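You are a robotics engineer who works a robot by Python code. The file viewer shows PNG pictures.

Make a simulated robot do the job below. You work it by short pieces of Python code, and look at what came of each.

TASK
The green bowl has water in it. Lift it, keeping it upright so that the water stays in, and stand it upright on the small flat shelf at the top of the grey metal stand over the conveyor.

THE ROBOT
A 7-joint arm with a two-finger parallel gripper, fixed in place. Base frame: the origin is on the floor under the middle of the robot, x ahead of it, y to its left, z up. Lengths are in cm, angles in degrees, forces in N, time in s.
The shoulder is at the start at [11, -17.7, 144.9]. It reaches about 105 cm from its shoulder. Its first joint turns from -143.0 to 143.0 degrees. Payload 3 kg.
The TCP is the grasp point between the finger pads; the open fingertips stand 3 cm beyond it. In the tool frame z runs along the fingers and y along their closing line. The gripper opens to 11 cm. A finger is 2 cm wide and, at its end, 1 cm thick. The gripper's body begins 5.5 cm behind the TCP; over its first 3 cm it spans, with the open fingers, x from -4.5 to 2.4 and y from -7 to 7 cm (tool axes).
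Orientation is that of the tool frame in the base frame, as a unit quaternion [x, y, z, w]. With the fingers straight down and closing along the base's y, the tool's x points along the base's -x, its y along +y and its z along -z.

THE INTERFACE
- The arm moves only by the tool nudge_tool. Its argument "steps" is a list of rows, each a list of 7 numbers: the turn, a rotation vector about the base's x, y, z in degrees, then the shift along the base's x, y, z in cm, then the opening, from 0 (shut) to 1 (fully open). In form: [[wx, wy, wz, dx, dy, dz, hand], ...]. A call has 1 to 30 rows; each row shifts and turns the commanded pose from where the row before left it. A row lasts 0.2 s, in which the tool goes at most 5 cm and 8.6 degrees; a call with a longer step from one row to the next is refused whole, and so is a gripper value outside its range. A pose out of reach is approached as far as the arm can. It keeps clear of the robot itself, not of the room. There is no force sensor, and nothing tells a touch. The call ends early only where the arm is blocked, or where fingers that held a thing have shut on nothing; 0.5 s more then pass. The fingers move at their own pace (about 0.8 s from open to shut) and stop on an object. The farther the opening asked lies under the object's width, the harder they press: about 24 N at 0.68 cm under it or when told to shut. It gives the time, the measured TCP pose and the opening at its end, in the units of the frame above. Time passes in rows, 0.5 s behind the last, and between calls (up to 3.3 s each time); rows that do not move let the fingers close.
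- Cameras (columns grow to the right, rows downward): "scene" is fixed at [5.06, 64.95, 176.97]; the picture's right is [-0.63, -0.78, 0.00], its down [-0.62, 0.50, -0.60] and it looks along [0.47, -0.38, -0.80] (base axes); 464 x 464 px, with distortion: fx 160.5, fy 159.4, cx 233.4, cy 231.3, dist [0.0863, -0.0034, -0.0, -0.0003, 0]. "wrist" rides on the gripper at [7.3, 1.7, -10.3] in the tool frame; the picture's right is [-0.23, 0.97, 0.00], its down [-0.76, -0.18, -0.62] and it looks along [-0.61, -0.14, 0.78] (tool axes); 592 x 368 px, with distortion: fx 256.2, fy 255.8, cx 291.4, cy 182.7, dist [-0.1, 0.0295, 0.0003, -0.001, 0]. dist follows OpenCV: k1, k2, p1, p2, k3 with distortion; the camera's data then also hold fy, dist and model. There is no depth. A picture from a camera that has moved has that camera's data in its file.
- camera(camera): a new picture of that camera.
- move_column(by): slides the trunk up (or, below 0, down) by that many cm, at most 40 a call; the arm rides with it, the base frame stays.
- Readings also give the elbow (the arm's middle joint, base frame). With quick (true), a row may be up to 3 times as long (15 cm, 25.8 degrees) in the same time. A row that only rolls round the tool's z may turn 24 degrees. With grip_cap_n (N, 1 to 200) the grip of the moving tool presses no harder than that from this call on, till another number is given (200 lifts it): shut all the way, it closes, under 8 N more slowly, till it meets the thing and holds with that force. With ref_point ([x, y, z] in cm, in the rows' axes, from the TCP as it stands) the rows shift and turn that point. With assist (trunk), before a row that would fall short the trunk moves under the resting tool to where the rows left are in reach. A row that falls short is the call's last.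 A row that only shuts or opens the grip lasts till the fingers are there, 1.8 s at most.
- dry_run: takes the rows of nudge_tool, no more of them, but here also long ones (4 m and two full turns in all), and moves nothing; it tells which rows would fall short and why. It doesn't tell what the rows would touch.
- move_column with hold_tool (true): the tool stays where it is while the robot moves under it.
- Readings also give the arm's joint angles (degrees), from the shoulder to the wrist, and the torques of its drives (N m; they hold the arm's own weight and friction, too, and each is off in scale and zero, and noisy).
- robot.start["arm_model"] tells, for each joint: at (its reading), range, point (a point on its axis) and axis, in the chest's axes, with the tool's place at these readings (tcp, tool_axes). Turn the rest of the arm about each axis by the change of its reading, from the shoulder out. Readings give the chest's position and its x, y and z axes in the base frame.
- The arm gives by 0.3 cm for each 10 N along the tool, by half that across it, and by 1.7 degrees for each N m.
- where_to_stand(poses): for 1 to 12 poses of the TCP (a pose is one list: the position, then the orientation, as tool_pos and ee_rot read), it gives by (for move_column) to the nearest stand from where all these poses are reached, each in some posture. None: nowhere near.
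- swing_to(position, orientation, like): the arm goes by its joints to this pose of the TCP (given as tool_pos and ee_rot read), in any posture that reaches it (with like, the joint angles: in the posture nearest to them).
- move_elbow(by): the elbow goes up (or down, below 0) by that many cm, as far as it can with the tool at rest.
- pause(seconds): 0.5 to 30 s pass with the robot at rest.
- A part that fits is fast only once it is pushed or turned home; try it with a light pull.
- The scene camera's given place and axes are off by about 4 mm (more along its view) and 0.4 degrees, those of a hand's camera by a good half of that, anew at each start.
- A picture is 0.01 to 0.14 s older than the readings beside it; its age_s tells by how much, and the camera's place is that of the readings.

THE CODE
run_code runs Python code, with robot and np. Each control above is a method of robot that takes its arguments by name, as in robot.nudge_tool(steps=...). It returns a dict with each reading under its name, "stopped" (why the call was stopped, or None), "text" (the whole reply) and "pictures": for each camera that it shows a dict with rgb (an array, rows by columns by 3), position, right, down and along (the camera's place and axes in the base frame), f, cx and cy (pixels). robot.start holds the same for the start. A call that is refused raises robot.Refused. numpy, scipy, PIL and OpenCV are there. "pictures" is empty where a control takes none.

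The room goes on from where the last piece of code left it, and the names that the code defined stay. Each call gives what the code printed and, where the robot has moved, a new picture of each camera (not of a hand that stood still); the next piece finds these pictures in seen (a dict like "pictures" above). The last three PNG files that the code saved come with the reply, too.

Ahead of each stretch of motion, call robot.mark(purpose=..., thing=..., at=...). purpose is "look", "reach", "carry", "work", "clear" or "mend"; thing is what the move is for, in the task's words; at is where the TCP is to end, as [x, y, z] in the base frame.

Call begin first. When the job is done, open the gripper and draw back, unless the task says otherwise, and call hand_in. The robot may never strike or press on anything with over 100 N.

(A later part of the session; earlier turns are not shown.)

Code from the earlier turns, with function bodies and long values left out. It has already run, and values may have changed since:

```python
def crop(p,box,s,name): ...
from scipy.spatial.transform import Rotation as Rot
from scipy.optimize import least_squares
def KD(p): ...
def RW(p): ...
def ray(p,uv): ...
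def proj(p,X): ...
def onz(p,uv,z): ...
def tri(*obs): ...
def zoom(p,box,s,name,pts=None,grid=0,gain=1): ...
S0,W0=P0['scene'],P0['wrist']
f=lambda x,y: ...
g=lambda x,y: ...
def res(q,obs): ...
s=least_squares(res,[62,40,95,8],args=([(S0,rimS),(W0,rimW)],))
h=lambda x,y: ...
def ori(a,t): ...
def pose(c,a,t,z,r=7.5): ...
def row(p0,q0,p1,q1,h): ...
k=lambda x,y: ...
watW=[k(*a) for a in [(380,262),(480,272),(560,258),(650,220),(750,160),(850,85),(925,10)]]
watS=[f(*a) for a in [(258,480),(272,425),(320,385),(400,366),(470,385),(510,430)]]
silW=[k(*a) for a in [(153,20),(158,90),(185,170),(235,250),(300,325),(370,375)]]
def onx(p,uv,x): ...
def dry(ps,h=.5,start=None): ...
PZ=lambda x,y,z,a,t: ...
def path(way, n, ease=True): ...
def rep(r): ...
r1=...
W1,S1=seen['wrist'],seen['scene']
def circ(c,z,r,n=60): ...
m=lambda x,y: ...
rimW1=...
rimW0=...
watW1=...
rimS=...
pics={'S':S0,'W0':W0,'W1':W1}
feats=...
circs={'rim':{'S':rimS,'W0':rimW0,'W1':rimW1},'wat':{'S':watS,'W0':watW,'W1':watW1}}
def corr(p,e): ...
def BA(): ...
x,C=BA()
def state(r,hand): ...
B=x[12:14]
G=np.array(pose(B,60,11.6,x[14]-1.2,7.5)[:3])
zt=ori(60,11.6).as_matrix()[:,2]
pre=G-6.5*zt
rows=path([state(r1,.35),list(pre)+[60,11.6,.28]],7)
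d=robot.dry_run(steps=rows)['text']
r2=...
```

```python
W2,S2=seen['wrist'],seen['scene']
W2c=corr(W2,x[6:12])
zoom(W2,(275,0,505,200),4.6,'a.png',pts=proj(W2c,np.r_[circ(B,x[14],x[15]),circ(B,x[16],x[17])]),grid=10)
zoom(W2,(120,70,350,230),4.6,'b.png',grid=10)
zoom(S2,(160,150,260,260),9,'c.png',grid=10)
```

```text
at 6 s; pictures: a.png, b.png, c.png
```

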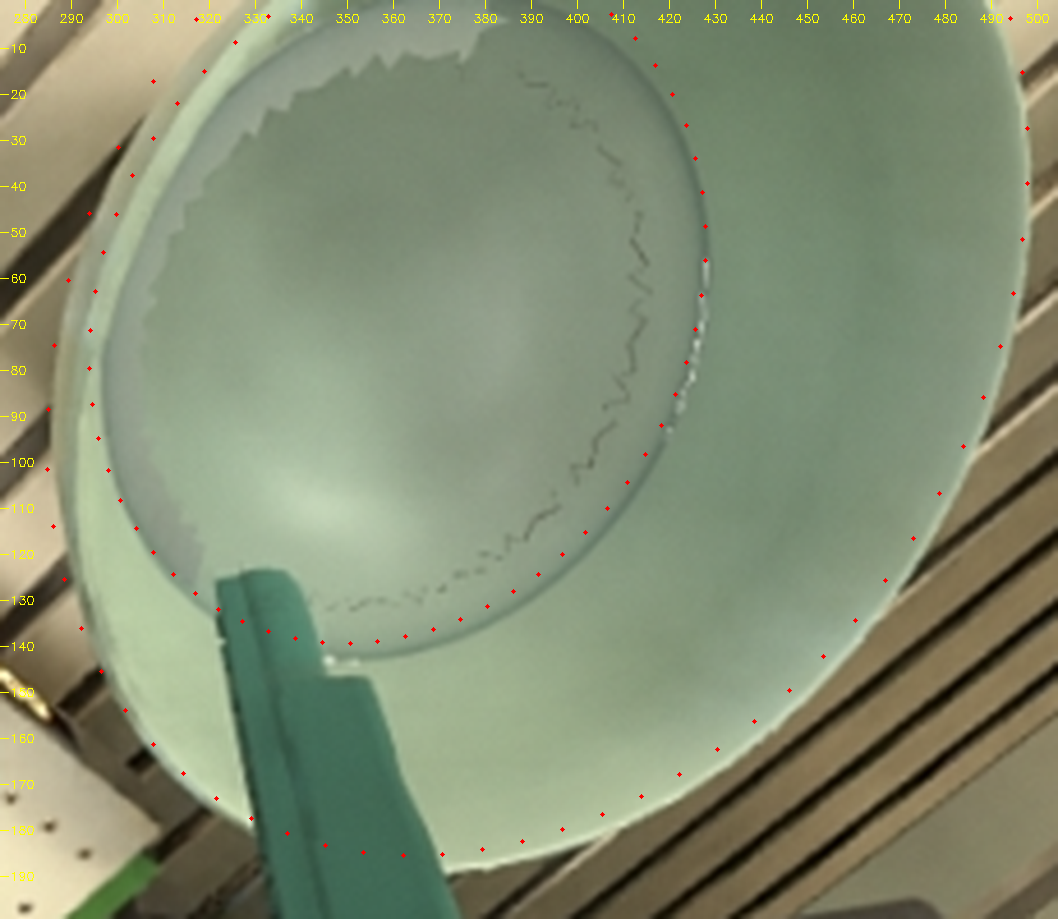

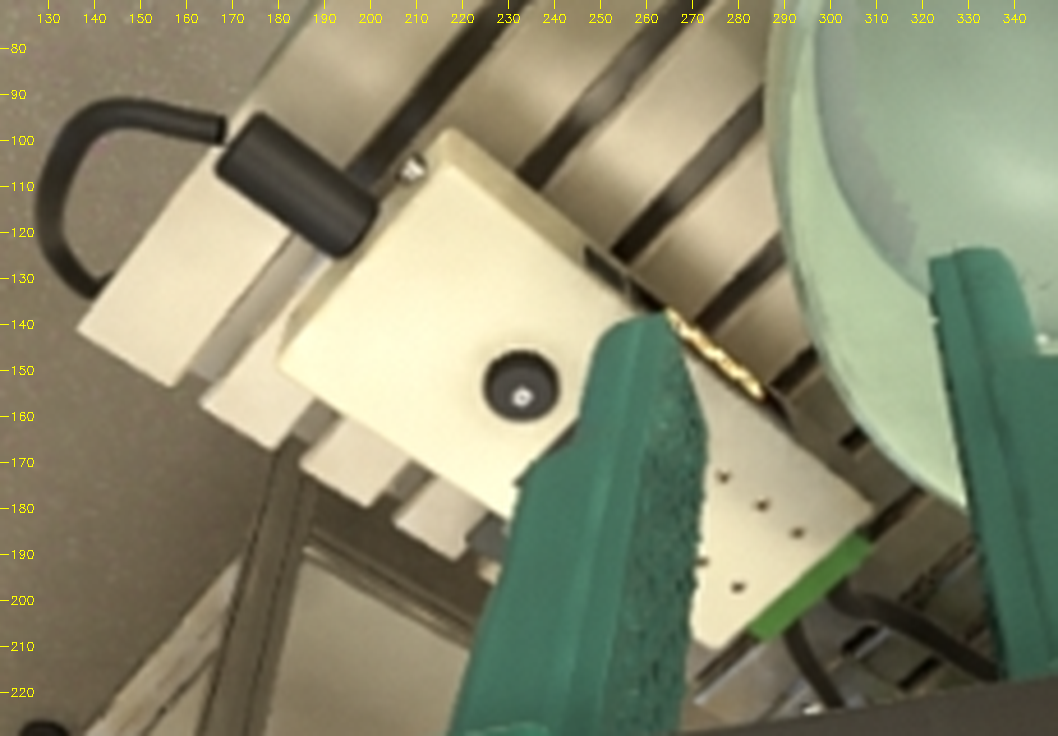

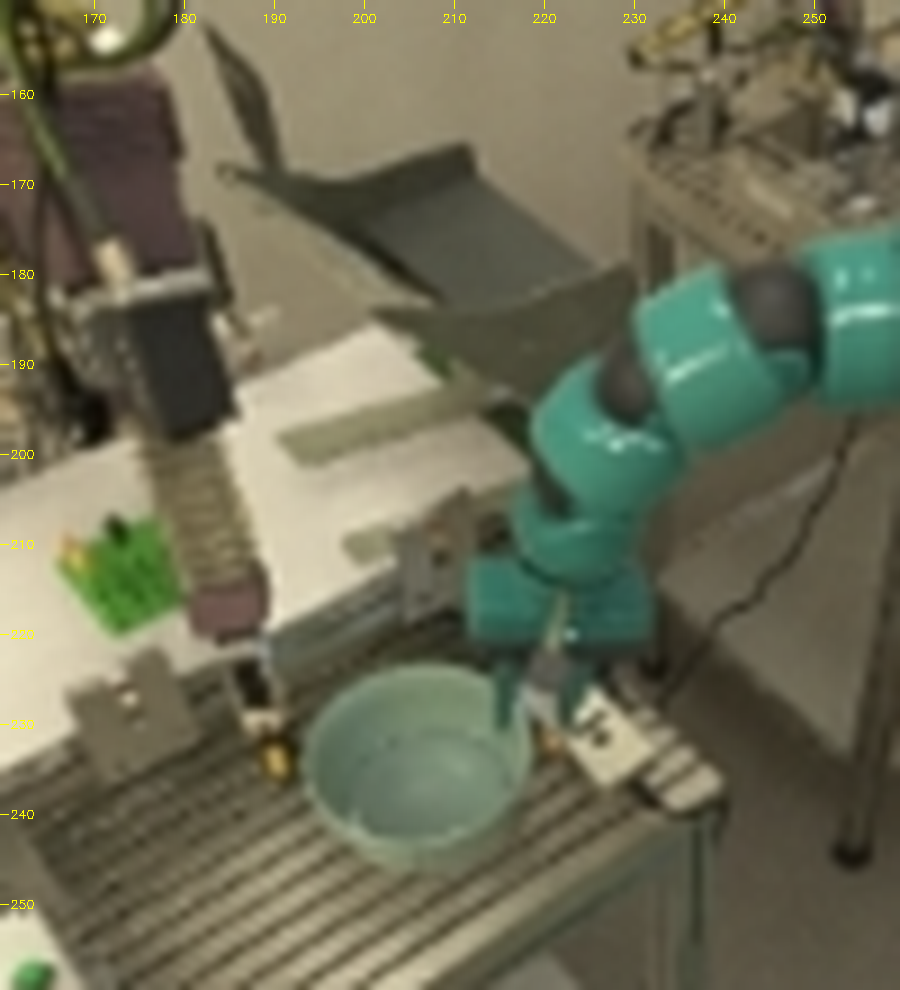

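```python
def Z(box,s): return lambda x,y:(box[0]+(x+.5)/s-.5,box[1]+(y+.5)/s-.5)
n1=Z((275,0),4.6);n2=Z((120,70),4.6);m2=Z((170,40),4)
pics['W2']=W2
circs['rim']['W2']=[n1(*a) for a in [(215,8),(155,83),(95,205),(60,335),(52,440),(66,570),(102,675),(170,770),(245,829),(460,873),(560,853),(680,795),(790,710),(900,592),(985,425),(1022,285),(1030,160),(1015,70),(990,5)]]
circs['wat']['W2']=[n1(*a) for a in [(320,30),(220,115),(150,215),(112,310),(103,390),(118,490),(165,570),(210,612),(380,658),(480,625),(580,545),(660,445),(705,310),(705,200),(675,110),(610,30)]]
feats['b2']['W2']=n2(873,511);feats['b3']['W2']=n2(277,363);feats['b1']['W2']=n2(714,650)
feats['tablecorner']['W2']=n2(77,328)
for i,(a2,a1) in enumerate(zip([(172,387),(200,402),(272,449),(300,464),(367,506),(394,521),(457,559)],[(97,277),(116,290),(159,323),(177,336),(219,367),(231,377),(271,407)])):
    feats['t%d'%i]={'W1':m2(*a1),'W2':n2(*a2)}
feats['knob']={'W1':m2(330,261),'W2':n2(522,397)}
feats['led1']={'W1':m2(497,368),'W2':n2(797,533),'W0':g(418,75)}
feats['led2']={'W1':m2(458,405),'W2':n2(738,587),'W0':g(361,85)}
feats['foot']['W2']=(130,231)
x,C=BA()
B=x[12:14]
print('inner rim r',[np.linalg.norm(onz(C['W2'],n1(*a),x[14])[:2]-B).round(2) for a in [(76,440),(82,335),(118,205),(175,95),(80,570)]])
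print(C['W2']['position']-W2['position'])
```

```text
cost 217.52107937053765 246 errs [ 0.02 -0.06  0.73 -0.37 -0.22 -0.02 -0.05 -0.01 -0.1  -0.27 -0.   -0.05]
bowl [61.91 40.2  97.24  7.78 92.1   5.97]
b1 [65.14 25.62 93.04] [[-0.1, -0.1], [0.4, -0.1], [-0.3, 0.1], [-0.2, 0.2]]
b2 [65.06 30.49 93.25] [[-0.2, -0.7], [0.2, 0.6], [-0.4, -0.0], [0.1, -0.1]]
b3 [54.29 25.67 92.82] [[0.5, 0.3], [0.1, 0.1], [-0.3, -0.2]]
b4 [54.08 30.51 92.66] [[-0.0, 0.0], [-0.0, 0.0]]
screw [ 70.31  33.91 100.84] [[0.1, 0.1], [-0.1, -0.0]]
postscrew [61.4  23.47 89.43] [[0.1, 0.1], [-0.1, -0.1]]
tablecorner [51.53 21.14 87.8 ] [[0.1, -0.4], [0.2, 0.2], [0.0, 0.3]]
foot [ 66.39 -10.08  65.06] [[0.2, -0.3], [-19.3, 46.2], [0.3, -21.0], [27.0, -1.7]]
brk1 [70.67 28.82 99.17] [[-0.1, -0.2], [-0.3, -0.3]]
brk2 [ 70.72  28.83 108.03] [[0.1, 0.2], [0.3, 0.4]]
platecorner [ 67.3   20.49 111.75] [[0.1, 0.2], [0.5, 0.6]]
lego1 [ 76.24  52.63 104.95] [[0.1, 0.1], [0.1, 0.4]]
t0 [53.72 21.25 87.97] [[0.0, 0.0], [-0.0, -0.0]]
t1 [54.4  21.31 87.99] [[-0.3, -0.3], [0.2, 0.2]]
t2 [56.2  21.37 88.21] [[-0.2, -0.1], [0.1, 0.1]]
t3 [56.96 21.34 88.07] [[-0.5, -0.3], [0.3, 0.2]]
t4 [58.75 21.42 88.26] [[-0.6, -0.3], [0.4, 0.2]]
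t5 [59.47 21.39 88.16] [[0.2, 0.1], [-0.1, -0.1]]
t6 [61.31 21.41 88.2 ] [[0.0, 0.0], [-0.0, -0.0]]
knob [57.77 28.13 93.54] [[0.5, 0.2], [-0.3, -0.1]]
led1 [64.2  29.08 93.24] [[-0.1, -0.1], [0.1, 0.1], [-0.1, -0.1]]
led2 [64.21 27.28 93.19] [[-0.0, -0.2], [-0.2, 0.0], [0.2, 0.4]]
inner rim r [np.float64(7.45), np.float64(7.56), np.float64(7.64), np.float64(7.65), np.float64(7.53)]
[-0.15175835 -0.00926792  0.03973914]
at 6 s; pictures: none, as the robot has not moved
```

```python
feats['foot'].pop('W2')
x,C=BA()
B=x[12:14]
print('inner rim r',[np.linalg.norm(onz(C['W2'],n1(*a),x[14])[:2]-B).round(2) for a in [(76,440),(82,335),(118,205),(175,95),(80,570)]])
print(C['W2']['position']-W2['position'])
for z in np.arange(97,87,-1.):
    print(z,min([float(round(np.linalg.norm(onz(C['W0'],uv,z)[:2]-x[12:14]),2)) for uv in silW]))
```

```text
cost 33.78771705517383 244 errs [ 0.13 -0.16  1.19 -0.31 -0.12 -0.11 -0.02 -0.06 -0.12 -0.13  0.08 -0.01]
bowl [61.95 40.17 97.19  7.78 92.03  5.98]
b1 [65.17 25.56 93.02] [[-0.1, -0.2], [0.4, 0.1], [-0.2, -0.0], [-0.2, 0.0]]
b2 [65.1  30.43 93.21] [[-0.2, -0.7], [0.2, 0.8], [-0.3, -0.1], [0.1, -0.2]]
b3 [54.27 25.68 92.93] [[0.5, 0.2], [0.2, -0.0], [-0.2, -0.2]]
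b4 [54.09 30.49 92.66] [[0.0, -0.0], [0.1, -0.0]]
screw [ 70.33  33.88 100.81] [[0.1, 0.1], [-0.1, -0.1]]
postscrew [61.45 23.41 89.36] [[0.0, 0.0], [-0.0, -0.0]]
tablecorner [51.51 21.18 88.01] [[0.1, -0.4], [0.4, 0.0], [0.1, 0.3]]
foot [ 76.25 -27.84   0.24] [[0.0, 0.2], [-0.3, -0.1], [-0.2, 0.0]]
brk1 [70.73 28.81 99.09] [[-0.1, -0.2], [-0.3, -0.3]]
brk2 [ 70.74  28.82 107.99] [[0.1, 0.2], [0.2, 0.3]]
platecorner [ 67.33  20.52 111.68] [[0.1, 0.2], [0.5, 0.5]]
lego1 [ 76.18  52.53 104.97] [[0.1, 0.1], [0.1, 0.4]]
t0 [53.69 21.32 88.23] [[0.0, 0.0], [-0.0, -0.0]]
t1 [54.37 21.37 88.25] [[-0.4, -0.3], [0.3, 0.2]]
t2 [56.16 21.43 88.47] [[-0.2, -0.2], [0.2, 0.1]]
t3 [56.9  21.39 88.33] [[-0.5, -0.3], [0.3, 0.2]]
t4 [58.68 21.47 88.51] [[-0.6, -0.3], [0.4, 0.2]]
t5 [59.39 21.44 88.42] [[0.1, 0.1], [-0.1, -0.1]]
t6 [61.22 21.47 88.47] [[0.0, 0.0], [-0.0, -0.0]]
knob [57.76 28.11 93.59] [[0.4, 0.2], [-0.3, -0.1]]
led1 [64.24 29.03 93.21] [[-0.1, 0.1], [0.1, -0.0], [-0.1, -0.1]]
led2 [64.24 27.22 93.17] [[-0.0, -0.0], [-0.2, -0.1], [0.2, 0.3]]
inner rim r [np.float64(7.45), np.float64(7.57), np.float64(7.65), np.float64(7.68), np.float64(7.52)]
[-0.17415279  0.08475711  0.02393862]
97.0 7.98
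96.0 7.67
95.0 7.45
94.0 7.23
93.0 6.89
92.0 6.52
91.0 5.99
90.0 5.4
89.0 4.83
88.0 4.31
at 6 s; pictures: none, as the robot has not moved
```

```python
st=state(r2,.28)
G=np.array([58.3,33.7,95.95])
rows=path([st,list(G)+[st[3],st[4]+.2,.2]],6)+[[0,0,0,0,0,0,0]]+[[0,0,0,0,0,0,0]]
d=robot.dry_run(steps=rows)['text'];print(d)
if 'every row' in d:
    robot.mark(purpose='reach',thing='green bowl',at=G.tolist())
    r3=robot.nudge_tool(steps=rows);rep(r3)
```

```text
every row is in reach
t: 8.0
tool_pos: [58.3, 33.47, 96.15]
ee_rot: [0.261, 0.959, 0.102, 0.029]
grip_width: 0.53
joint angles: [-11.4, 29.6, -23.7, -1.6, -0.9, -23.5, 89.3]
joint torques: [1.78, 13.5, 1.8, 0.58, -0.3, -1.07, -0.18]
elbow: [44.9, 11.34, 125.63]
joints allow a turn about the tool's z of: [80.0, -260.0]
trunk travel left (down, up): [-75.6, 13.4]
chest position: [0.24, -0.09, 136.19]
chest axes: [[1.0, 0.0001, -0.0016], [-0.0001, 1.0, -0.0001], [0.0016, 0.0001, 1.0]]
az 59.57 tilt 12.18 xlean -0.14
at 8 s; pictures: scene, wrist
```

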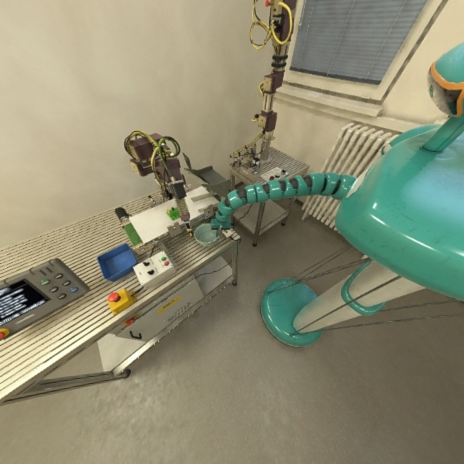

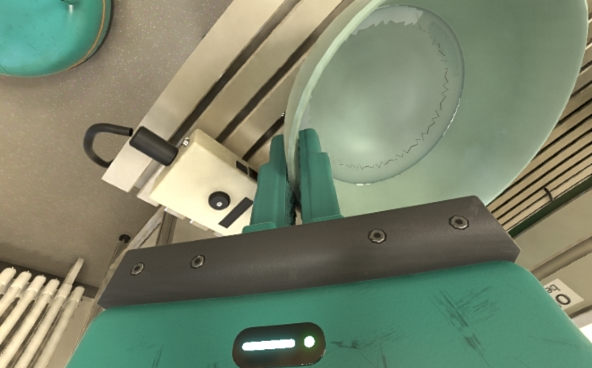

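```python
W3,S3=seen['wrist'],seen['scene']
W3c=corr(W3,x[6:12]);Sc=C['S']
zoom(W3,(250,0,592,230),3.2,'a.png',pts=proj(W3c,np.r_[circ(B,x[14],x[15]),circ(B,x[16],x[17])]),grid=20)
print('near plate',[onx(Sc,h(*a),67.35).round(1).tolist() for a in [(720,412),(550,462),(470,470),(375,470),(665,620)]])
for X in (84.3,84.7,85.1):print('far plate',[onx(Sc,h(*a),X).round(1).tolist() for a in [(500,252),(330,300),(255,290),(170,280),(150,88),(515,297),(365,360)]])
print('W0 back',onx(C['W0'],(462,145),67.6),onx(C['W0'],(502,186),67.6))
for z in (119,119.5,120,120.5): print(z,onz(C['W0'],(556,298),z).round(1),onz(C['W0'],(591,260),z).round(1),onz(Sc,h(365,360),z).round(1),onz(Sc,h(515,297),z).round(1),onz(Sc,h(680,420),z).round(1))
for z in (100,110,120,125):print('scara tip',onz(Sc,(190,235),z).round(1))
st=state(r3,0);a,t=st[3:5]
way=[st,[58,33.3,101,a,t,0],[54.8,32,112,a,t,0],[54.5,29,124,a,t,0],[57,21,132,a,t,0],[64,16.5,133,a,t,0],[72.3,15.6,132,a,t,0]]
print(robot.dry_run(steps=path(way,30))['text'])
```

```text
near plate [[67.4, 17.1, 122.5], [67.4, 26.5, 124.1], [67.4, 30.5, 125.5], [67.4, 34.8, 127.4], [67.4, 20.8, 112.3]]
far plate [[84.3, 17.7, 122.7], [84.3, 27.2, 123.7], [84.3, 30.8, 125.6], [84.3, 34.6, 127.4], [84.3, 33.2, 135.3], [84.3, 17.1, 120.1], [84.3, 26.0, 120.1]]
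far plate [[84.7, 17.4, 122.4], [84.7, 27.0, 123.5], [84.7, 30.6, 125.3], [84.7, 34.4, 127.2], [84.7, 33.0, 135.1], [84.7, 16.9, 119.8], [84.7, 25.8, 119.8]]
far plate [[85.1, 17.2, 122.2], [85.1, 26.9, 123.2], [85.1, 30.5, 125.1], [85.1, 34.3, 127.0], [85.1, 32.9, 134.9], [85.1, 16.6, 119.5], [85.1, 25.7, 119.5]]
W0 back [ 67.6         17.0129291  116.24480069] [ 67.6         16.95680507 120.69883253]
119 [ 87.8  29.3 119. ] [ 80.6  29.2 119. ] [ 85.9  25.3 119. ] [ 85.8  16.2 119. ] [ 72.1  15.9 119. ]
119.5 [ 86.5  28.4 119.5] [ 79.6  28.3 119.5] [ 85.2  25.6 119.5] [ 85.1  16.6 119.5] [ 71.5  16.3 119.5]
120 [ 85.2  27.5 120. ] [ 78.6  27.4 120. ] [ 84.5  26.  120. ] [ 84.4  17.  120. ] [ 71.   16.8 120. ]
120.5 [ 83.9  26.6 120.5] [ 77.6  26.5 120.5] [ 83.8  26.3 120.5] [ 83.7  17.5 120.5] [ 70.4  17.2 120.5]
scara tip [ 64.5  49.1 100. ]
scara tip [ 56.8  51.1 110. ]
scara tip [ 49.1  53.1 120. ]
scara tip [ 45.2  54.1 125. ]
would fall short: row 17, 18, 19 (row 17: joint 2, 6 at its end (1 is at the shoulder); short by 0.8 cm and 0.0 degrees; the last pose is in reach with the trunk moved by 5.0 cm; with assist the robot looks for a place from which the rows are in reach)
at 8 s; pictures: scene, wrist, a.png
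```

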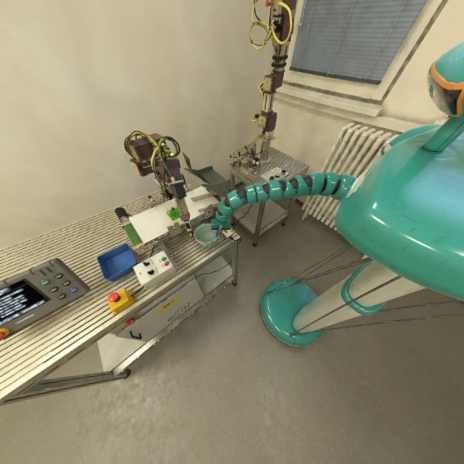

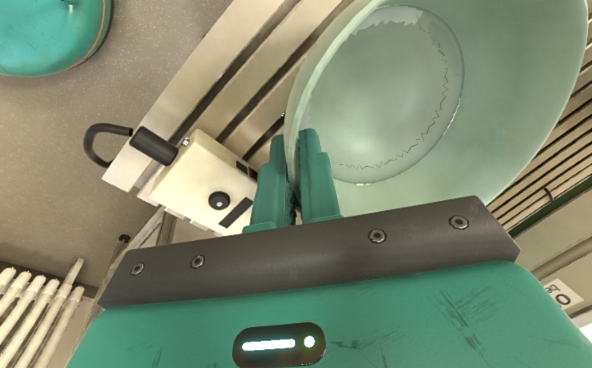

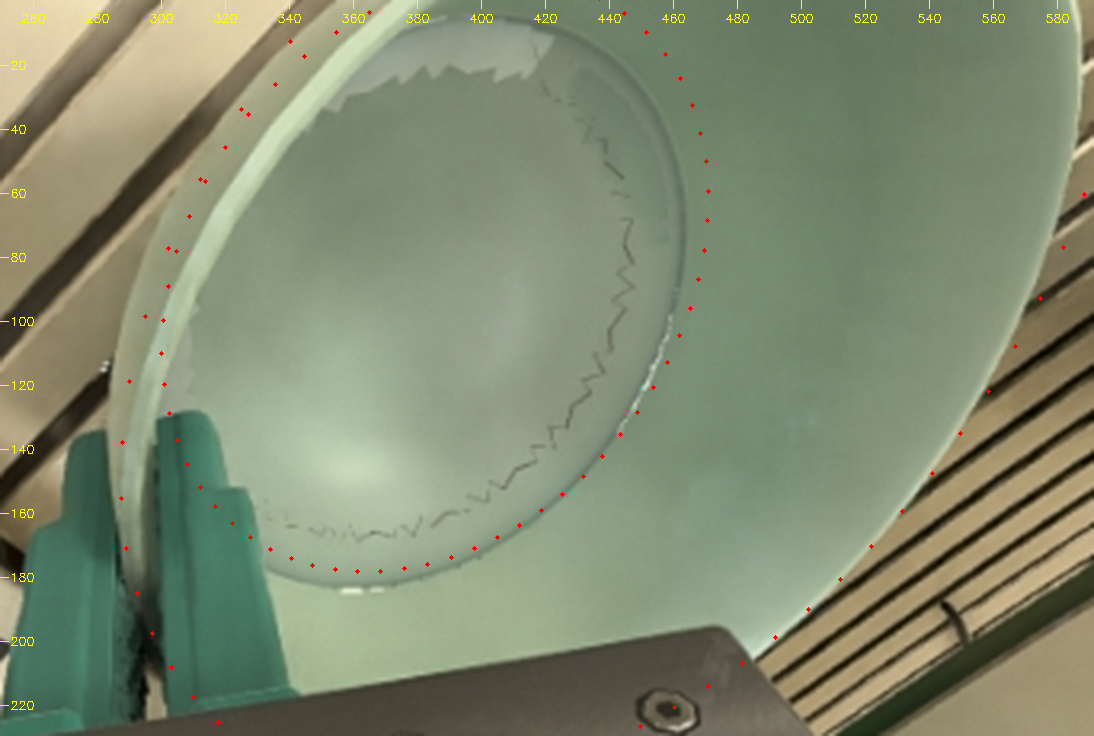

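```python
n3=Z((250,0),3.2)
rimW3=[n3(*a) for a in [(400,3),(320,80),(250,155),(195,235),(158,310),(135,400),(122,490),(124,560),(760,652),(840,575),(920,485),(990,375),(1045,255),(1075,150),(1082,70),(1076,5)]]
watW3=[n3(*a) for a in [(440,20),(510,17),(590,45),(650,110),(682,200),(678,300),(640,400),(570,490),(480,560),(365,590),(280,573)]]
def fitrim(p,pts,r,c0,free_r=False):
    def F(q):
        n=Rot.from_rotvec([q[3],q[4],0]).apply([0,0,1]);out=[]
        for uv in pts:
            o,d=ray(p,uv);X=o+d*((q[:3]-o)@n)/(d@n);out.append((np.linalg.norm(X-q[:3])-r))
        return out
    so=least_squares(F,list(c0)+[0,0]);q=so.x
    return q[:3].round(2),Rot.from_rotvec([q[3],q[4],0]).apply([0,0,1]).round(3),np.std(so.fun).round(3)
for n,p,pts in (('1',C['W1'],rimW1),('2',C['W2'],circs['rim']['W2']),('3',W3c,rimW3)): print(n,fitrim(p,pts,7.7,[62,40,97]))
for n,p,pts in (('1',C['W1'],watW1),('2',C['W2'],circs['wat']['W2']),('3',W3c,watW3)): print(n,fitrim(p,pts,5.8,[62,40,92]))
pics['W3']=W3;circs['rim']['W3']=rimW3;circs['wat']['W3']=watW3
# in W1 and W2 the near side's outline is the outer wall, not the rim
circs['rim']['W2']=circs['rim']['W2'][6:]+[n1(*a) for a in [(74,440),(80,335),(116,205),(173,95),(240,15)]]
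circs['rim']['W1']=rimW1[5:]
feats['tablecorner']['W3']=(102,178);feats['t0']['W3']=(128,192)
x,C=BA()
zoom(W3,(80,100,300,250),4.6,'b.png',grid=10)
```

```text
1 (array([61.97, 40.14, 97.13]), array([-0.026, -0.013,  1.   ]), np.float64(0.041))
2 (array([61.77, 40.2 , 97.26]), array([-0.033,  0.016,  0.999]), np.float64(0.046))
3 (array([62.37, 39.66, 97.15]), array([ 0.013, -0.021,  1.   ]), np.float64(0.041))
1 (array([61.38, 39.93, 93.35]), array([-0.006,  0.012,  1.   ]), np.float64(0.038))
2 (array([61.74, 40.  , 92.73]), array([ 0.059, -0.007,  0.998]), np.float64(0.049))
3 (array([62.06, 39.7 , 92.21]), array([-0.013,  0.036,  0.999]), np.float64(0.033))
cost 47.96283150682165 275 errs [ 0.11 -0.16  1.73 -0.41 -0.14 -0.16 -0.04 -0.07 -0.14  0.04  0.05  0.02]
bowl [62.07 39.98 97.33  7.69 92.08  5.95]
b1 [65.2  25.44 93.15] [[-0.2, -0.3], [0.5, -0.0], [-0.1, -0.0], [-0.1, 0.1]]
b2 [65.13 30.3  93.33] [[-0.3, -0.8], [0.2, 0.7], [-0.3, -0.0], [0.1, -0.1]]
b3 [54.32 25.58 93.02] [[0.5, 0.1], [0.2, 0.1], [-0.2, -0.1]]
b4 [54.14 30.38 92.85] [[0.0, -0.0], [0.1, -0.0]]
screw [ 70.33  33.74 100.93] [[0.0, 0.1], [-0.1, -0.0]]
postscrew [61.5  23.3  89.51] [[-0.0, -0.0], [0.0, 0.0]]
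tablecorner [51.58 20.91 87.72] [[-0.2, -0.4], [0.6, 0.3], [0.3, -0.2], [0.0, 0.5]]
foot [ 76.39 -27.85   1.01] [[-0.1, 0.1], [-0.1, -0.2], [-0.1, -0.1]]
brk1 [70.73 28.7  99.22] [[-0.1, -0.2], [-0.3, -0.3]]
brk2 [ 70.72  28.72 108.09] [[0.1, 0.2], [0.2, 0.3]]
platecorner [ 67.33  20.46 111.74] [[0.1, 0.2], [0.5, 0.5]]
lego1 [ 76.12  52.29 105.08] [[0.1, 0.1], [0.1, 0.4]]
t0 [53.77 21.01 87.91] [[-0.4, 0.0], [0.0, -0.5], [0.2, 0.3]]
t1 [54.44 21.23 88.29] [[-0.4, -0.3], [0.3, 0.2]]
t2 [56.22 21.29 88.51] [[-0.2, -0.2], [0.2, 0.1]]
t3 [56.97 21.24 88.37] [[-0.5, -0.3], [0.3, 0.2]]
t4 [58.75 21.32 88.56] [[-0.6, -0.3], [0.4, 0.2]]
t5 [59.46 21.29 88.48] [[0.1, 0.1], [-0.1, -0.0]]
t6 [61.29 21.32 88.54] [[0.0, 0.0], [-0.0, -0.0]]
knob [57.82 27.97 93.61] [[0.4, 0.1], [-0.2, -0.1]]
led1 [64.27 28.9  93.32] [[-0.0, -0.0], [0.2, 0.1], [-0.1, -0.2]]
led2 [64.27 27.1  93.29] [[0.0, -0.1], [-0.2, -0.0], [0.1, 0.2]]
at 8 s; pictures: b.png
```

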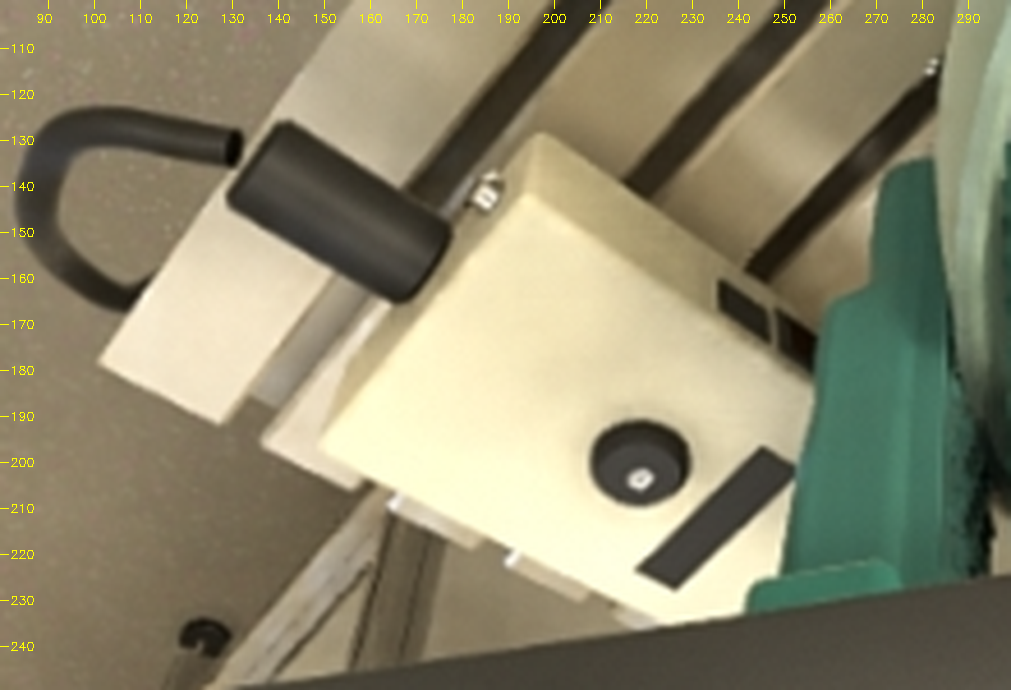

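```python
st=state(r3,0);a,t=st[3:5]
rows=path([st,[58.2,33.47,98.5,a,t,0],[57,33.2,102,a,t,0]],7)
d=robot.dry_run(steps=rows)['text'];print(d)
if 'every row' in d:
    robot.mark(purpose='carry',thing='green bowl',at=[72.1,15.6,128.3])
    r4=robot.nudge_tool(steps=rows);rep(r4)
```

```text
every row is in reach
t: 9.9
tool_pos: [57.11, 33.36, 102.13]
ee_rot: [0.261, 0.96, 0.1, 0.028]
grip_width: 0.53
joint angles: [-4.2, 31.1, -29.0, -0.1, 2.0, -26.4, 92.7]
joint torques: [-0.25, 19.55, 2.08, 11.51, -0.18, 1.29, -0.12]
elbow: [44.2, 10.17, 129.26]
joints allow a turn about the tool's z of: [90.0, -260.0]
trunk travel left (down, up): [-75.6, 13.4]
chest position: [0.29, 0.06, 136.19]
chest axes: [[1.0, -0.0001, -0.0021], [0.0001, 1.0, -0.0003], [0.0021, 0.0003, 1.0]]
az 59.59 tilt 11.92 xlean -0.09
at 10 s; pictures: scene, wrist
```

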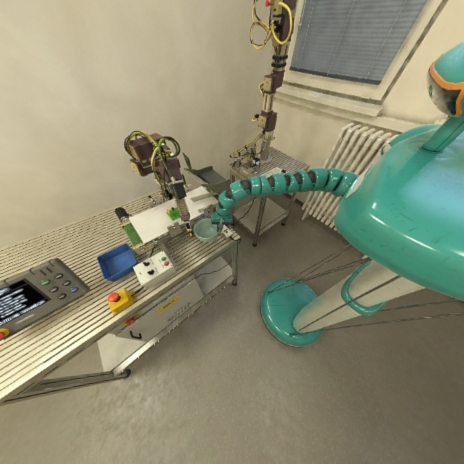

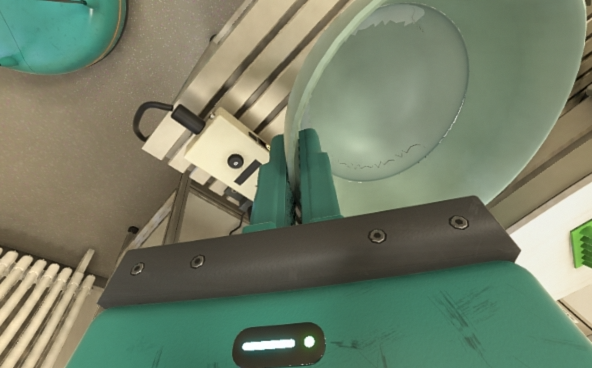

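```python
W4,S4=seen['wrist'],seen['scene']
zoom(W4,(250,0,592,230),3.2,'a.png',pts=rimW3+watW3,grid=20)
off=np.array([4.0,6.3,1.1])
pts=np.vstack([proj(Sc,circ(np.array(p)+off,p[2]+1.1,7.8,40)) for p in ([57,33.3,112],[53.5,31,120],[53.3,27,129],[55,20,135])])
zoom(S4,(150,140,270,260),8,'b.png',pts=pts,grid=10)
st=state(r4,0);a,t=st[3:5]
# the way as it would be relative to a trunk raised by 9 cm
way=[st,[54.2,32,108,a,t,0],[53.3,29,116,a,t,0],[53.6,23.5,123,a,t,0],[57,18.5,126,a,t,0],[63,16,126.5,a,t,0]]
print(robot.dry_run(steps=path(way,20))['text'])
way=[st,[54.2,32,106,a,t,0],[53.3,29,114,a,t,0],[53.6,25,120,a,t,0],[57,20,123,a,t,0],[63,16,123.5,a,t,0]]
print(robot.dry_run(steps=path(way,20))['text'])
```

```text
would fall short: row 9, 10, 11, 12, 13 (row 9: joint 3, 6 at its end (1 is at the shoulder); short by 1.9 cm and 0.0 degrees; another posture of the arm reaches the last pose; with assist the robot looks for a place from which the rows are in reach)
would fall short: row 8, 9, 10, 11, 12, 13 (row 8: joint 3, 6 at its end (1 is at the shoulder); short by 0.7 cm and 0.0 degrees; another posture of the arm reaches the last pose; with assist the robot looks for a place from which the rows are in reach)
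at 10 s; pictures: scene, wrist, a.png, b.png
```

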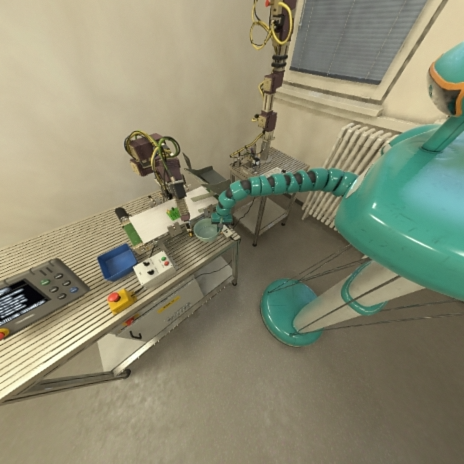

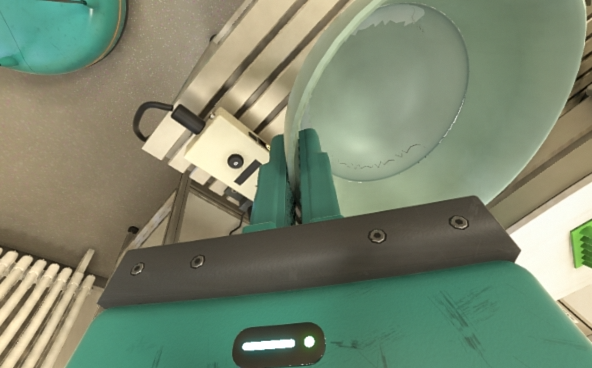

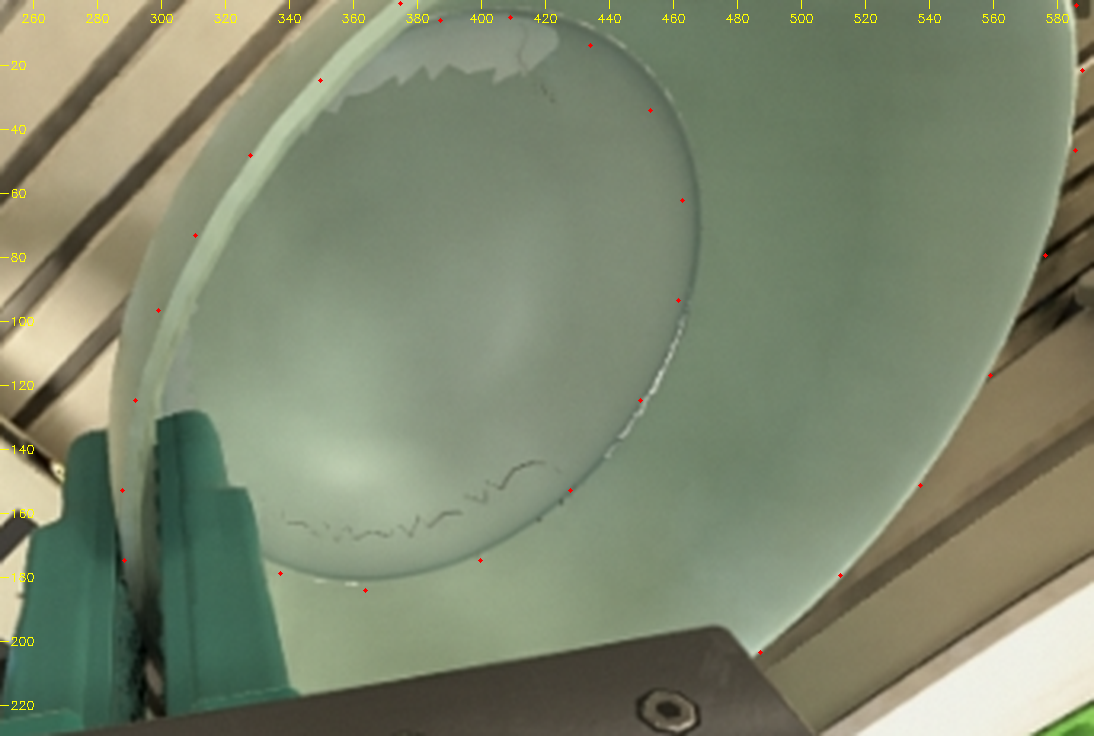

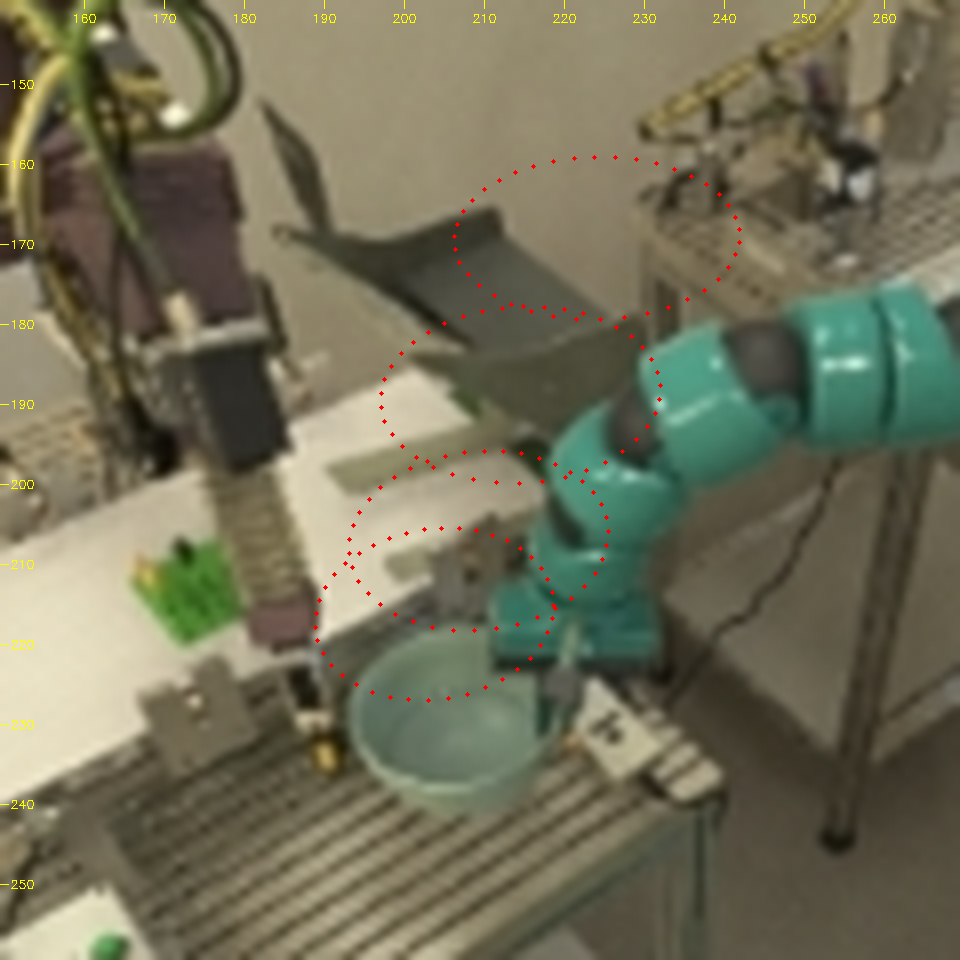

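```python
for z in (100,104,108,112,116,120):
    T=onz(Sc,(190,235),z);Q=onx(Sc,(189,216),T[0]+2);Q2=onx(Sc,(185,196),T[0]+2)
    print(T.round(1),Q.round(1),Q2.round(1),proj(C['W1'],[T,Q,Q2]).round().tolist(),proj(C['W0'],[T]).round().tolist())
prof=[(1.1,7.8),(-1,7.45),(-3,6.9),(-5,6.0),(-6.5,5.2),(-8.2,4.3)]
plate=np.array([[X,y,np.interp(y,[17,26.5,30.5,35],[122.6,124.1,125.5,127.5])] for X in (67.35,84.6) for y in np.linspace(17,35.2,40)]+[[67.35,y,np.interp(y,[20.8,35],[112,126.5])] for y in np.linspace(20.8,35,30)])
def clear(st,rows):
    P=np.array(st[:3])+np.cumsum(np.array(rows)[:,3:6],0);out=[]
    for p in P:
        Q=np.vstack([circ(p+off,p[2]+dz,np.interp(dz,*np.array(prof)[::-1].T)) for dz in np.linspace(-8.2,1.1,15)]+[circ(p+off,p[2]-8.2,r) for r in (1,2,3)])
        out.append(np.linalg.norm(Q[:,None]-plate[None],axis=2).min())
    return np.round(out,1)
st=state(r4,0);a,t=st[3:5]
for up in (7,10):
  wayW=np.array([st,[54.4,32.3,119,a,t+.4,0],[54.2,31.5,127,a,t+.8,0],[56.3,27,134,a,t+1,0],[61,20.5,135.8,a,t+1,0],[68,16,135.8,a,t+1,0]]);wayW[0,2]+=up
  rows=path(wayW,22)
  print(up,robot.dry_run(steps=rows)['text'],clear(wayW[0],rows))
```

```text
[ 64.5  49.1 100. ] [ 66.5  45.6 112.2] [ 66.5  44.4 125.3] [[462.0, 18.0], [565.0, 100.0], [6711.0, 1193.0]] [[804.0, -69.0]]
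[ 61.4  49.9 104. ] [ 63.4  46.5 115.5] [ 63.4  45.4 127.9] [[499.0, -23.0], [681.0, 53.0], [20550730.0, 2565784.0]] [[1327.0, -325.0]]
[ 58.4  50.7 108. ] [ 60.4  47.5 118.7] [ 60.4  46.4 130.5] [[582.0, -115.0], [1780.0, -367.0], [-44547.0, -3824.0]] [[4595.0, -1925.0]]
[ 55.3  51.5 112. ] [ 57.3  48.4 122. ] [ 57.3  47.4 133.1] [[1268.0, -853.0], [1370911.0, -558055.0], [-542.0, 141.0]] [[55821.0, -26988.0]]
[ 52.2  52.3 116. ] [ 54.2  49.4 125.2] [ 54.2  48.4 135.6] [[232943.0, -255564.0], [-22606.0, 10479.0], [-47.0, 180.0]] [[14028725.0, -6858122.0]]
[ 49.1  53.1 120. ] [ 51.1  50.3 128.5] [ 51.1  49.5 138.2] [[-77263.0, 88871.0], [-211.0, 432.0], [53.0, 192.0]] [[-15332842.0, 7490507.0]]
7 every row is in reach [10.   9.6  9.   8.2  7.2  6.1  4.8  3.3  2.1  1.9  1.8  1.8  1.8  1.4
  1.7  2.   2.4  2.8  3.2  3.6  3.8  3.9]
10 every row is in reach [8.  7.7 7.2 6.6 5.8 4.8 3.6 2.4 1.8 1.8 1.8 1.8 1.7 1.4 1.8 2.1 2.5 2.9
 3.3 3.7 3.8 3.9]
at 10 s; pictures: scene, wrist
```

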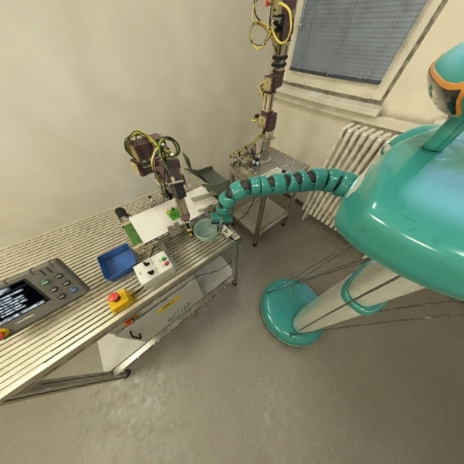

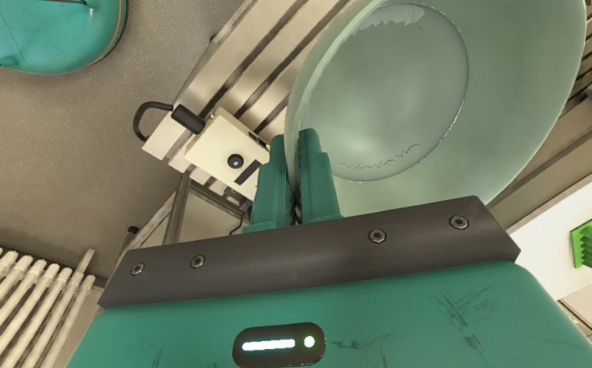

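```python
robot.mark(purpose='carry',thing='green bowl',at=[72.1,15.6,128.3])
r5=robot.move_column(by=8);rep(r5)
st=state(r5,0);a,t=st[3:5]
for dx in (0,.3,.6):
    wayW=np.array([st,[53.9+dx,32.3,119,a,t+.4,0],[53.6+dx,31.7,127,a,t+.8,0],[55.5+dx,27.3,134.3,a,t+1,0],[60.5,21,136,a,t+1,0],[68,16,136,a,t+1,0]])
    rows=path(wayW,24)
    d=robot.dry_run(steps=rows)['text'];print(dx,d,clear(st,rows))
    if 'every row' in d and r5['stopped'] is None and r5['grip_width']>.3:
        r6=robot.nudge_tool(steps=rows);rep(r6);break
```

```text
t: 11.3
tool_pos: [57.07, 33.22, 110.04]
ee_rot: [0.261, 0.96, 0.1, 0.027]
grip_width: 0.53
joint angles: [-3.9, 31.0, -29.1, 0.0, 1.7, -26.5, 92.8]
joint torques: [0.7, 20.12, 0.86, 10.29, 0.0, 1.74, -0.12]
elbow: [44.46, 9.96, 136.89]
trunk travel left (down, up): [-83.6, 5.4]
chest position: [0.43, 0.1, 144.17]
chest axes: [[1.0, 0.0, -0.0022], [0.0, 1.0, -0.0001], [0.0022, 0.0001, 1.0]]
az 59.58 tilt 11.89 xlean 0.02
0 every row is in reach [9.3 9.  8.6 8.  7.2 6.4 5.4 4.3 3.2 2.4 2.5 2.5 2.6 2.5 2.1 1.9 2.  2.4
 2.7 3.1 3.5 3.9 4.  4.1]
t: 17.0
tool_pos: [68.32, 16.04, 136.16]
ee_rot: [0.26, 0.959, 0.11, 0.029]
grip_width: 0.53
joint angles: [8.7, 36.0, -22.4, 7.0, 20.2, -39.0, 77.9]
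joint torques: [1.36, 20.17, 4.58, 8.82, 0.04, 1.81, -0.1]
elbow: [51.2, -3.35, 151.38]
joints allow a turn about the tool's z of: [90.0, -250.0]
trunk travel left (down, up): [-83.6, 5.4]
chest position: [0.52, 0.03, 144.4]
chest axes: [[1.0, 0.0, -0.0025], [0.0, 1.0, 0.0004], [0.0025, -0.0004, 1.0]]
az 59.65 tilt 13.06 xlean 0.09
at 17 s; pictures: scene, wrist
```

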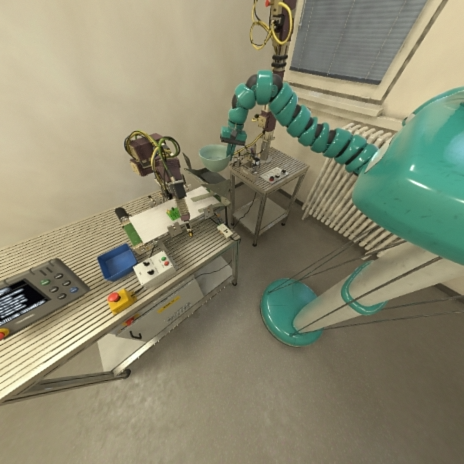

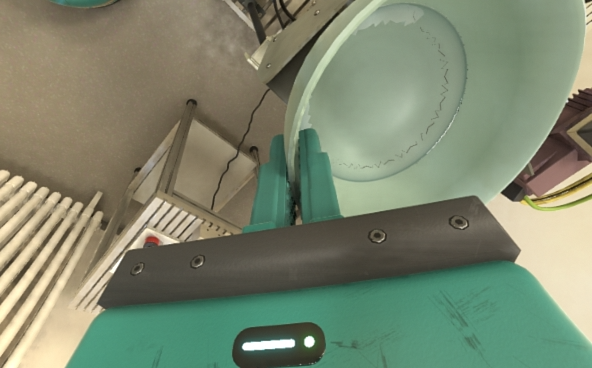

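```python
W6,S6=seen['wrist'],seen['scene']
W6c=corr(W6,x[6:12]);Sc=C['S']
zoom(W6,(230,0,360,120),8,'a.png',pts=proj(W6c,[[67.35,17.1,122.5],[67.6,17,120.5],[67.6,17,116.2],[70,17,120.5],[72,17,120.5],[67.33,20.5,111.7]]),grid=10,gain=1.5)
zoom(S6,(175,130,255,210),12,'b.png',grid=10,gain=1.2)
zoom(W0,(440,95,592,240),7,'c.png',grid=10,gain=1.5)
```

```text
at 17 s; pictures: a.png, b.png, c.png
```

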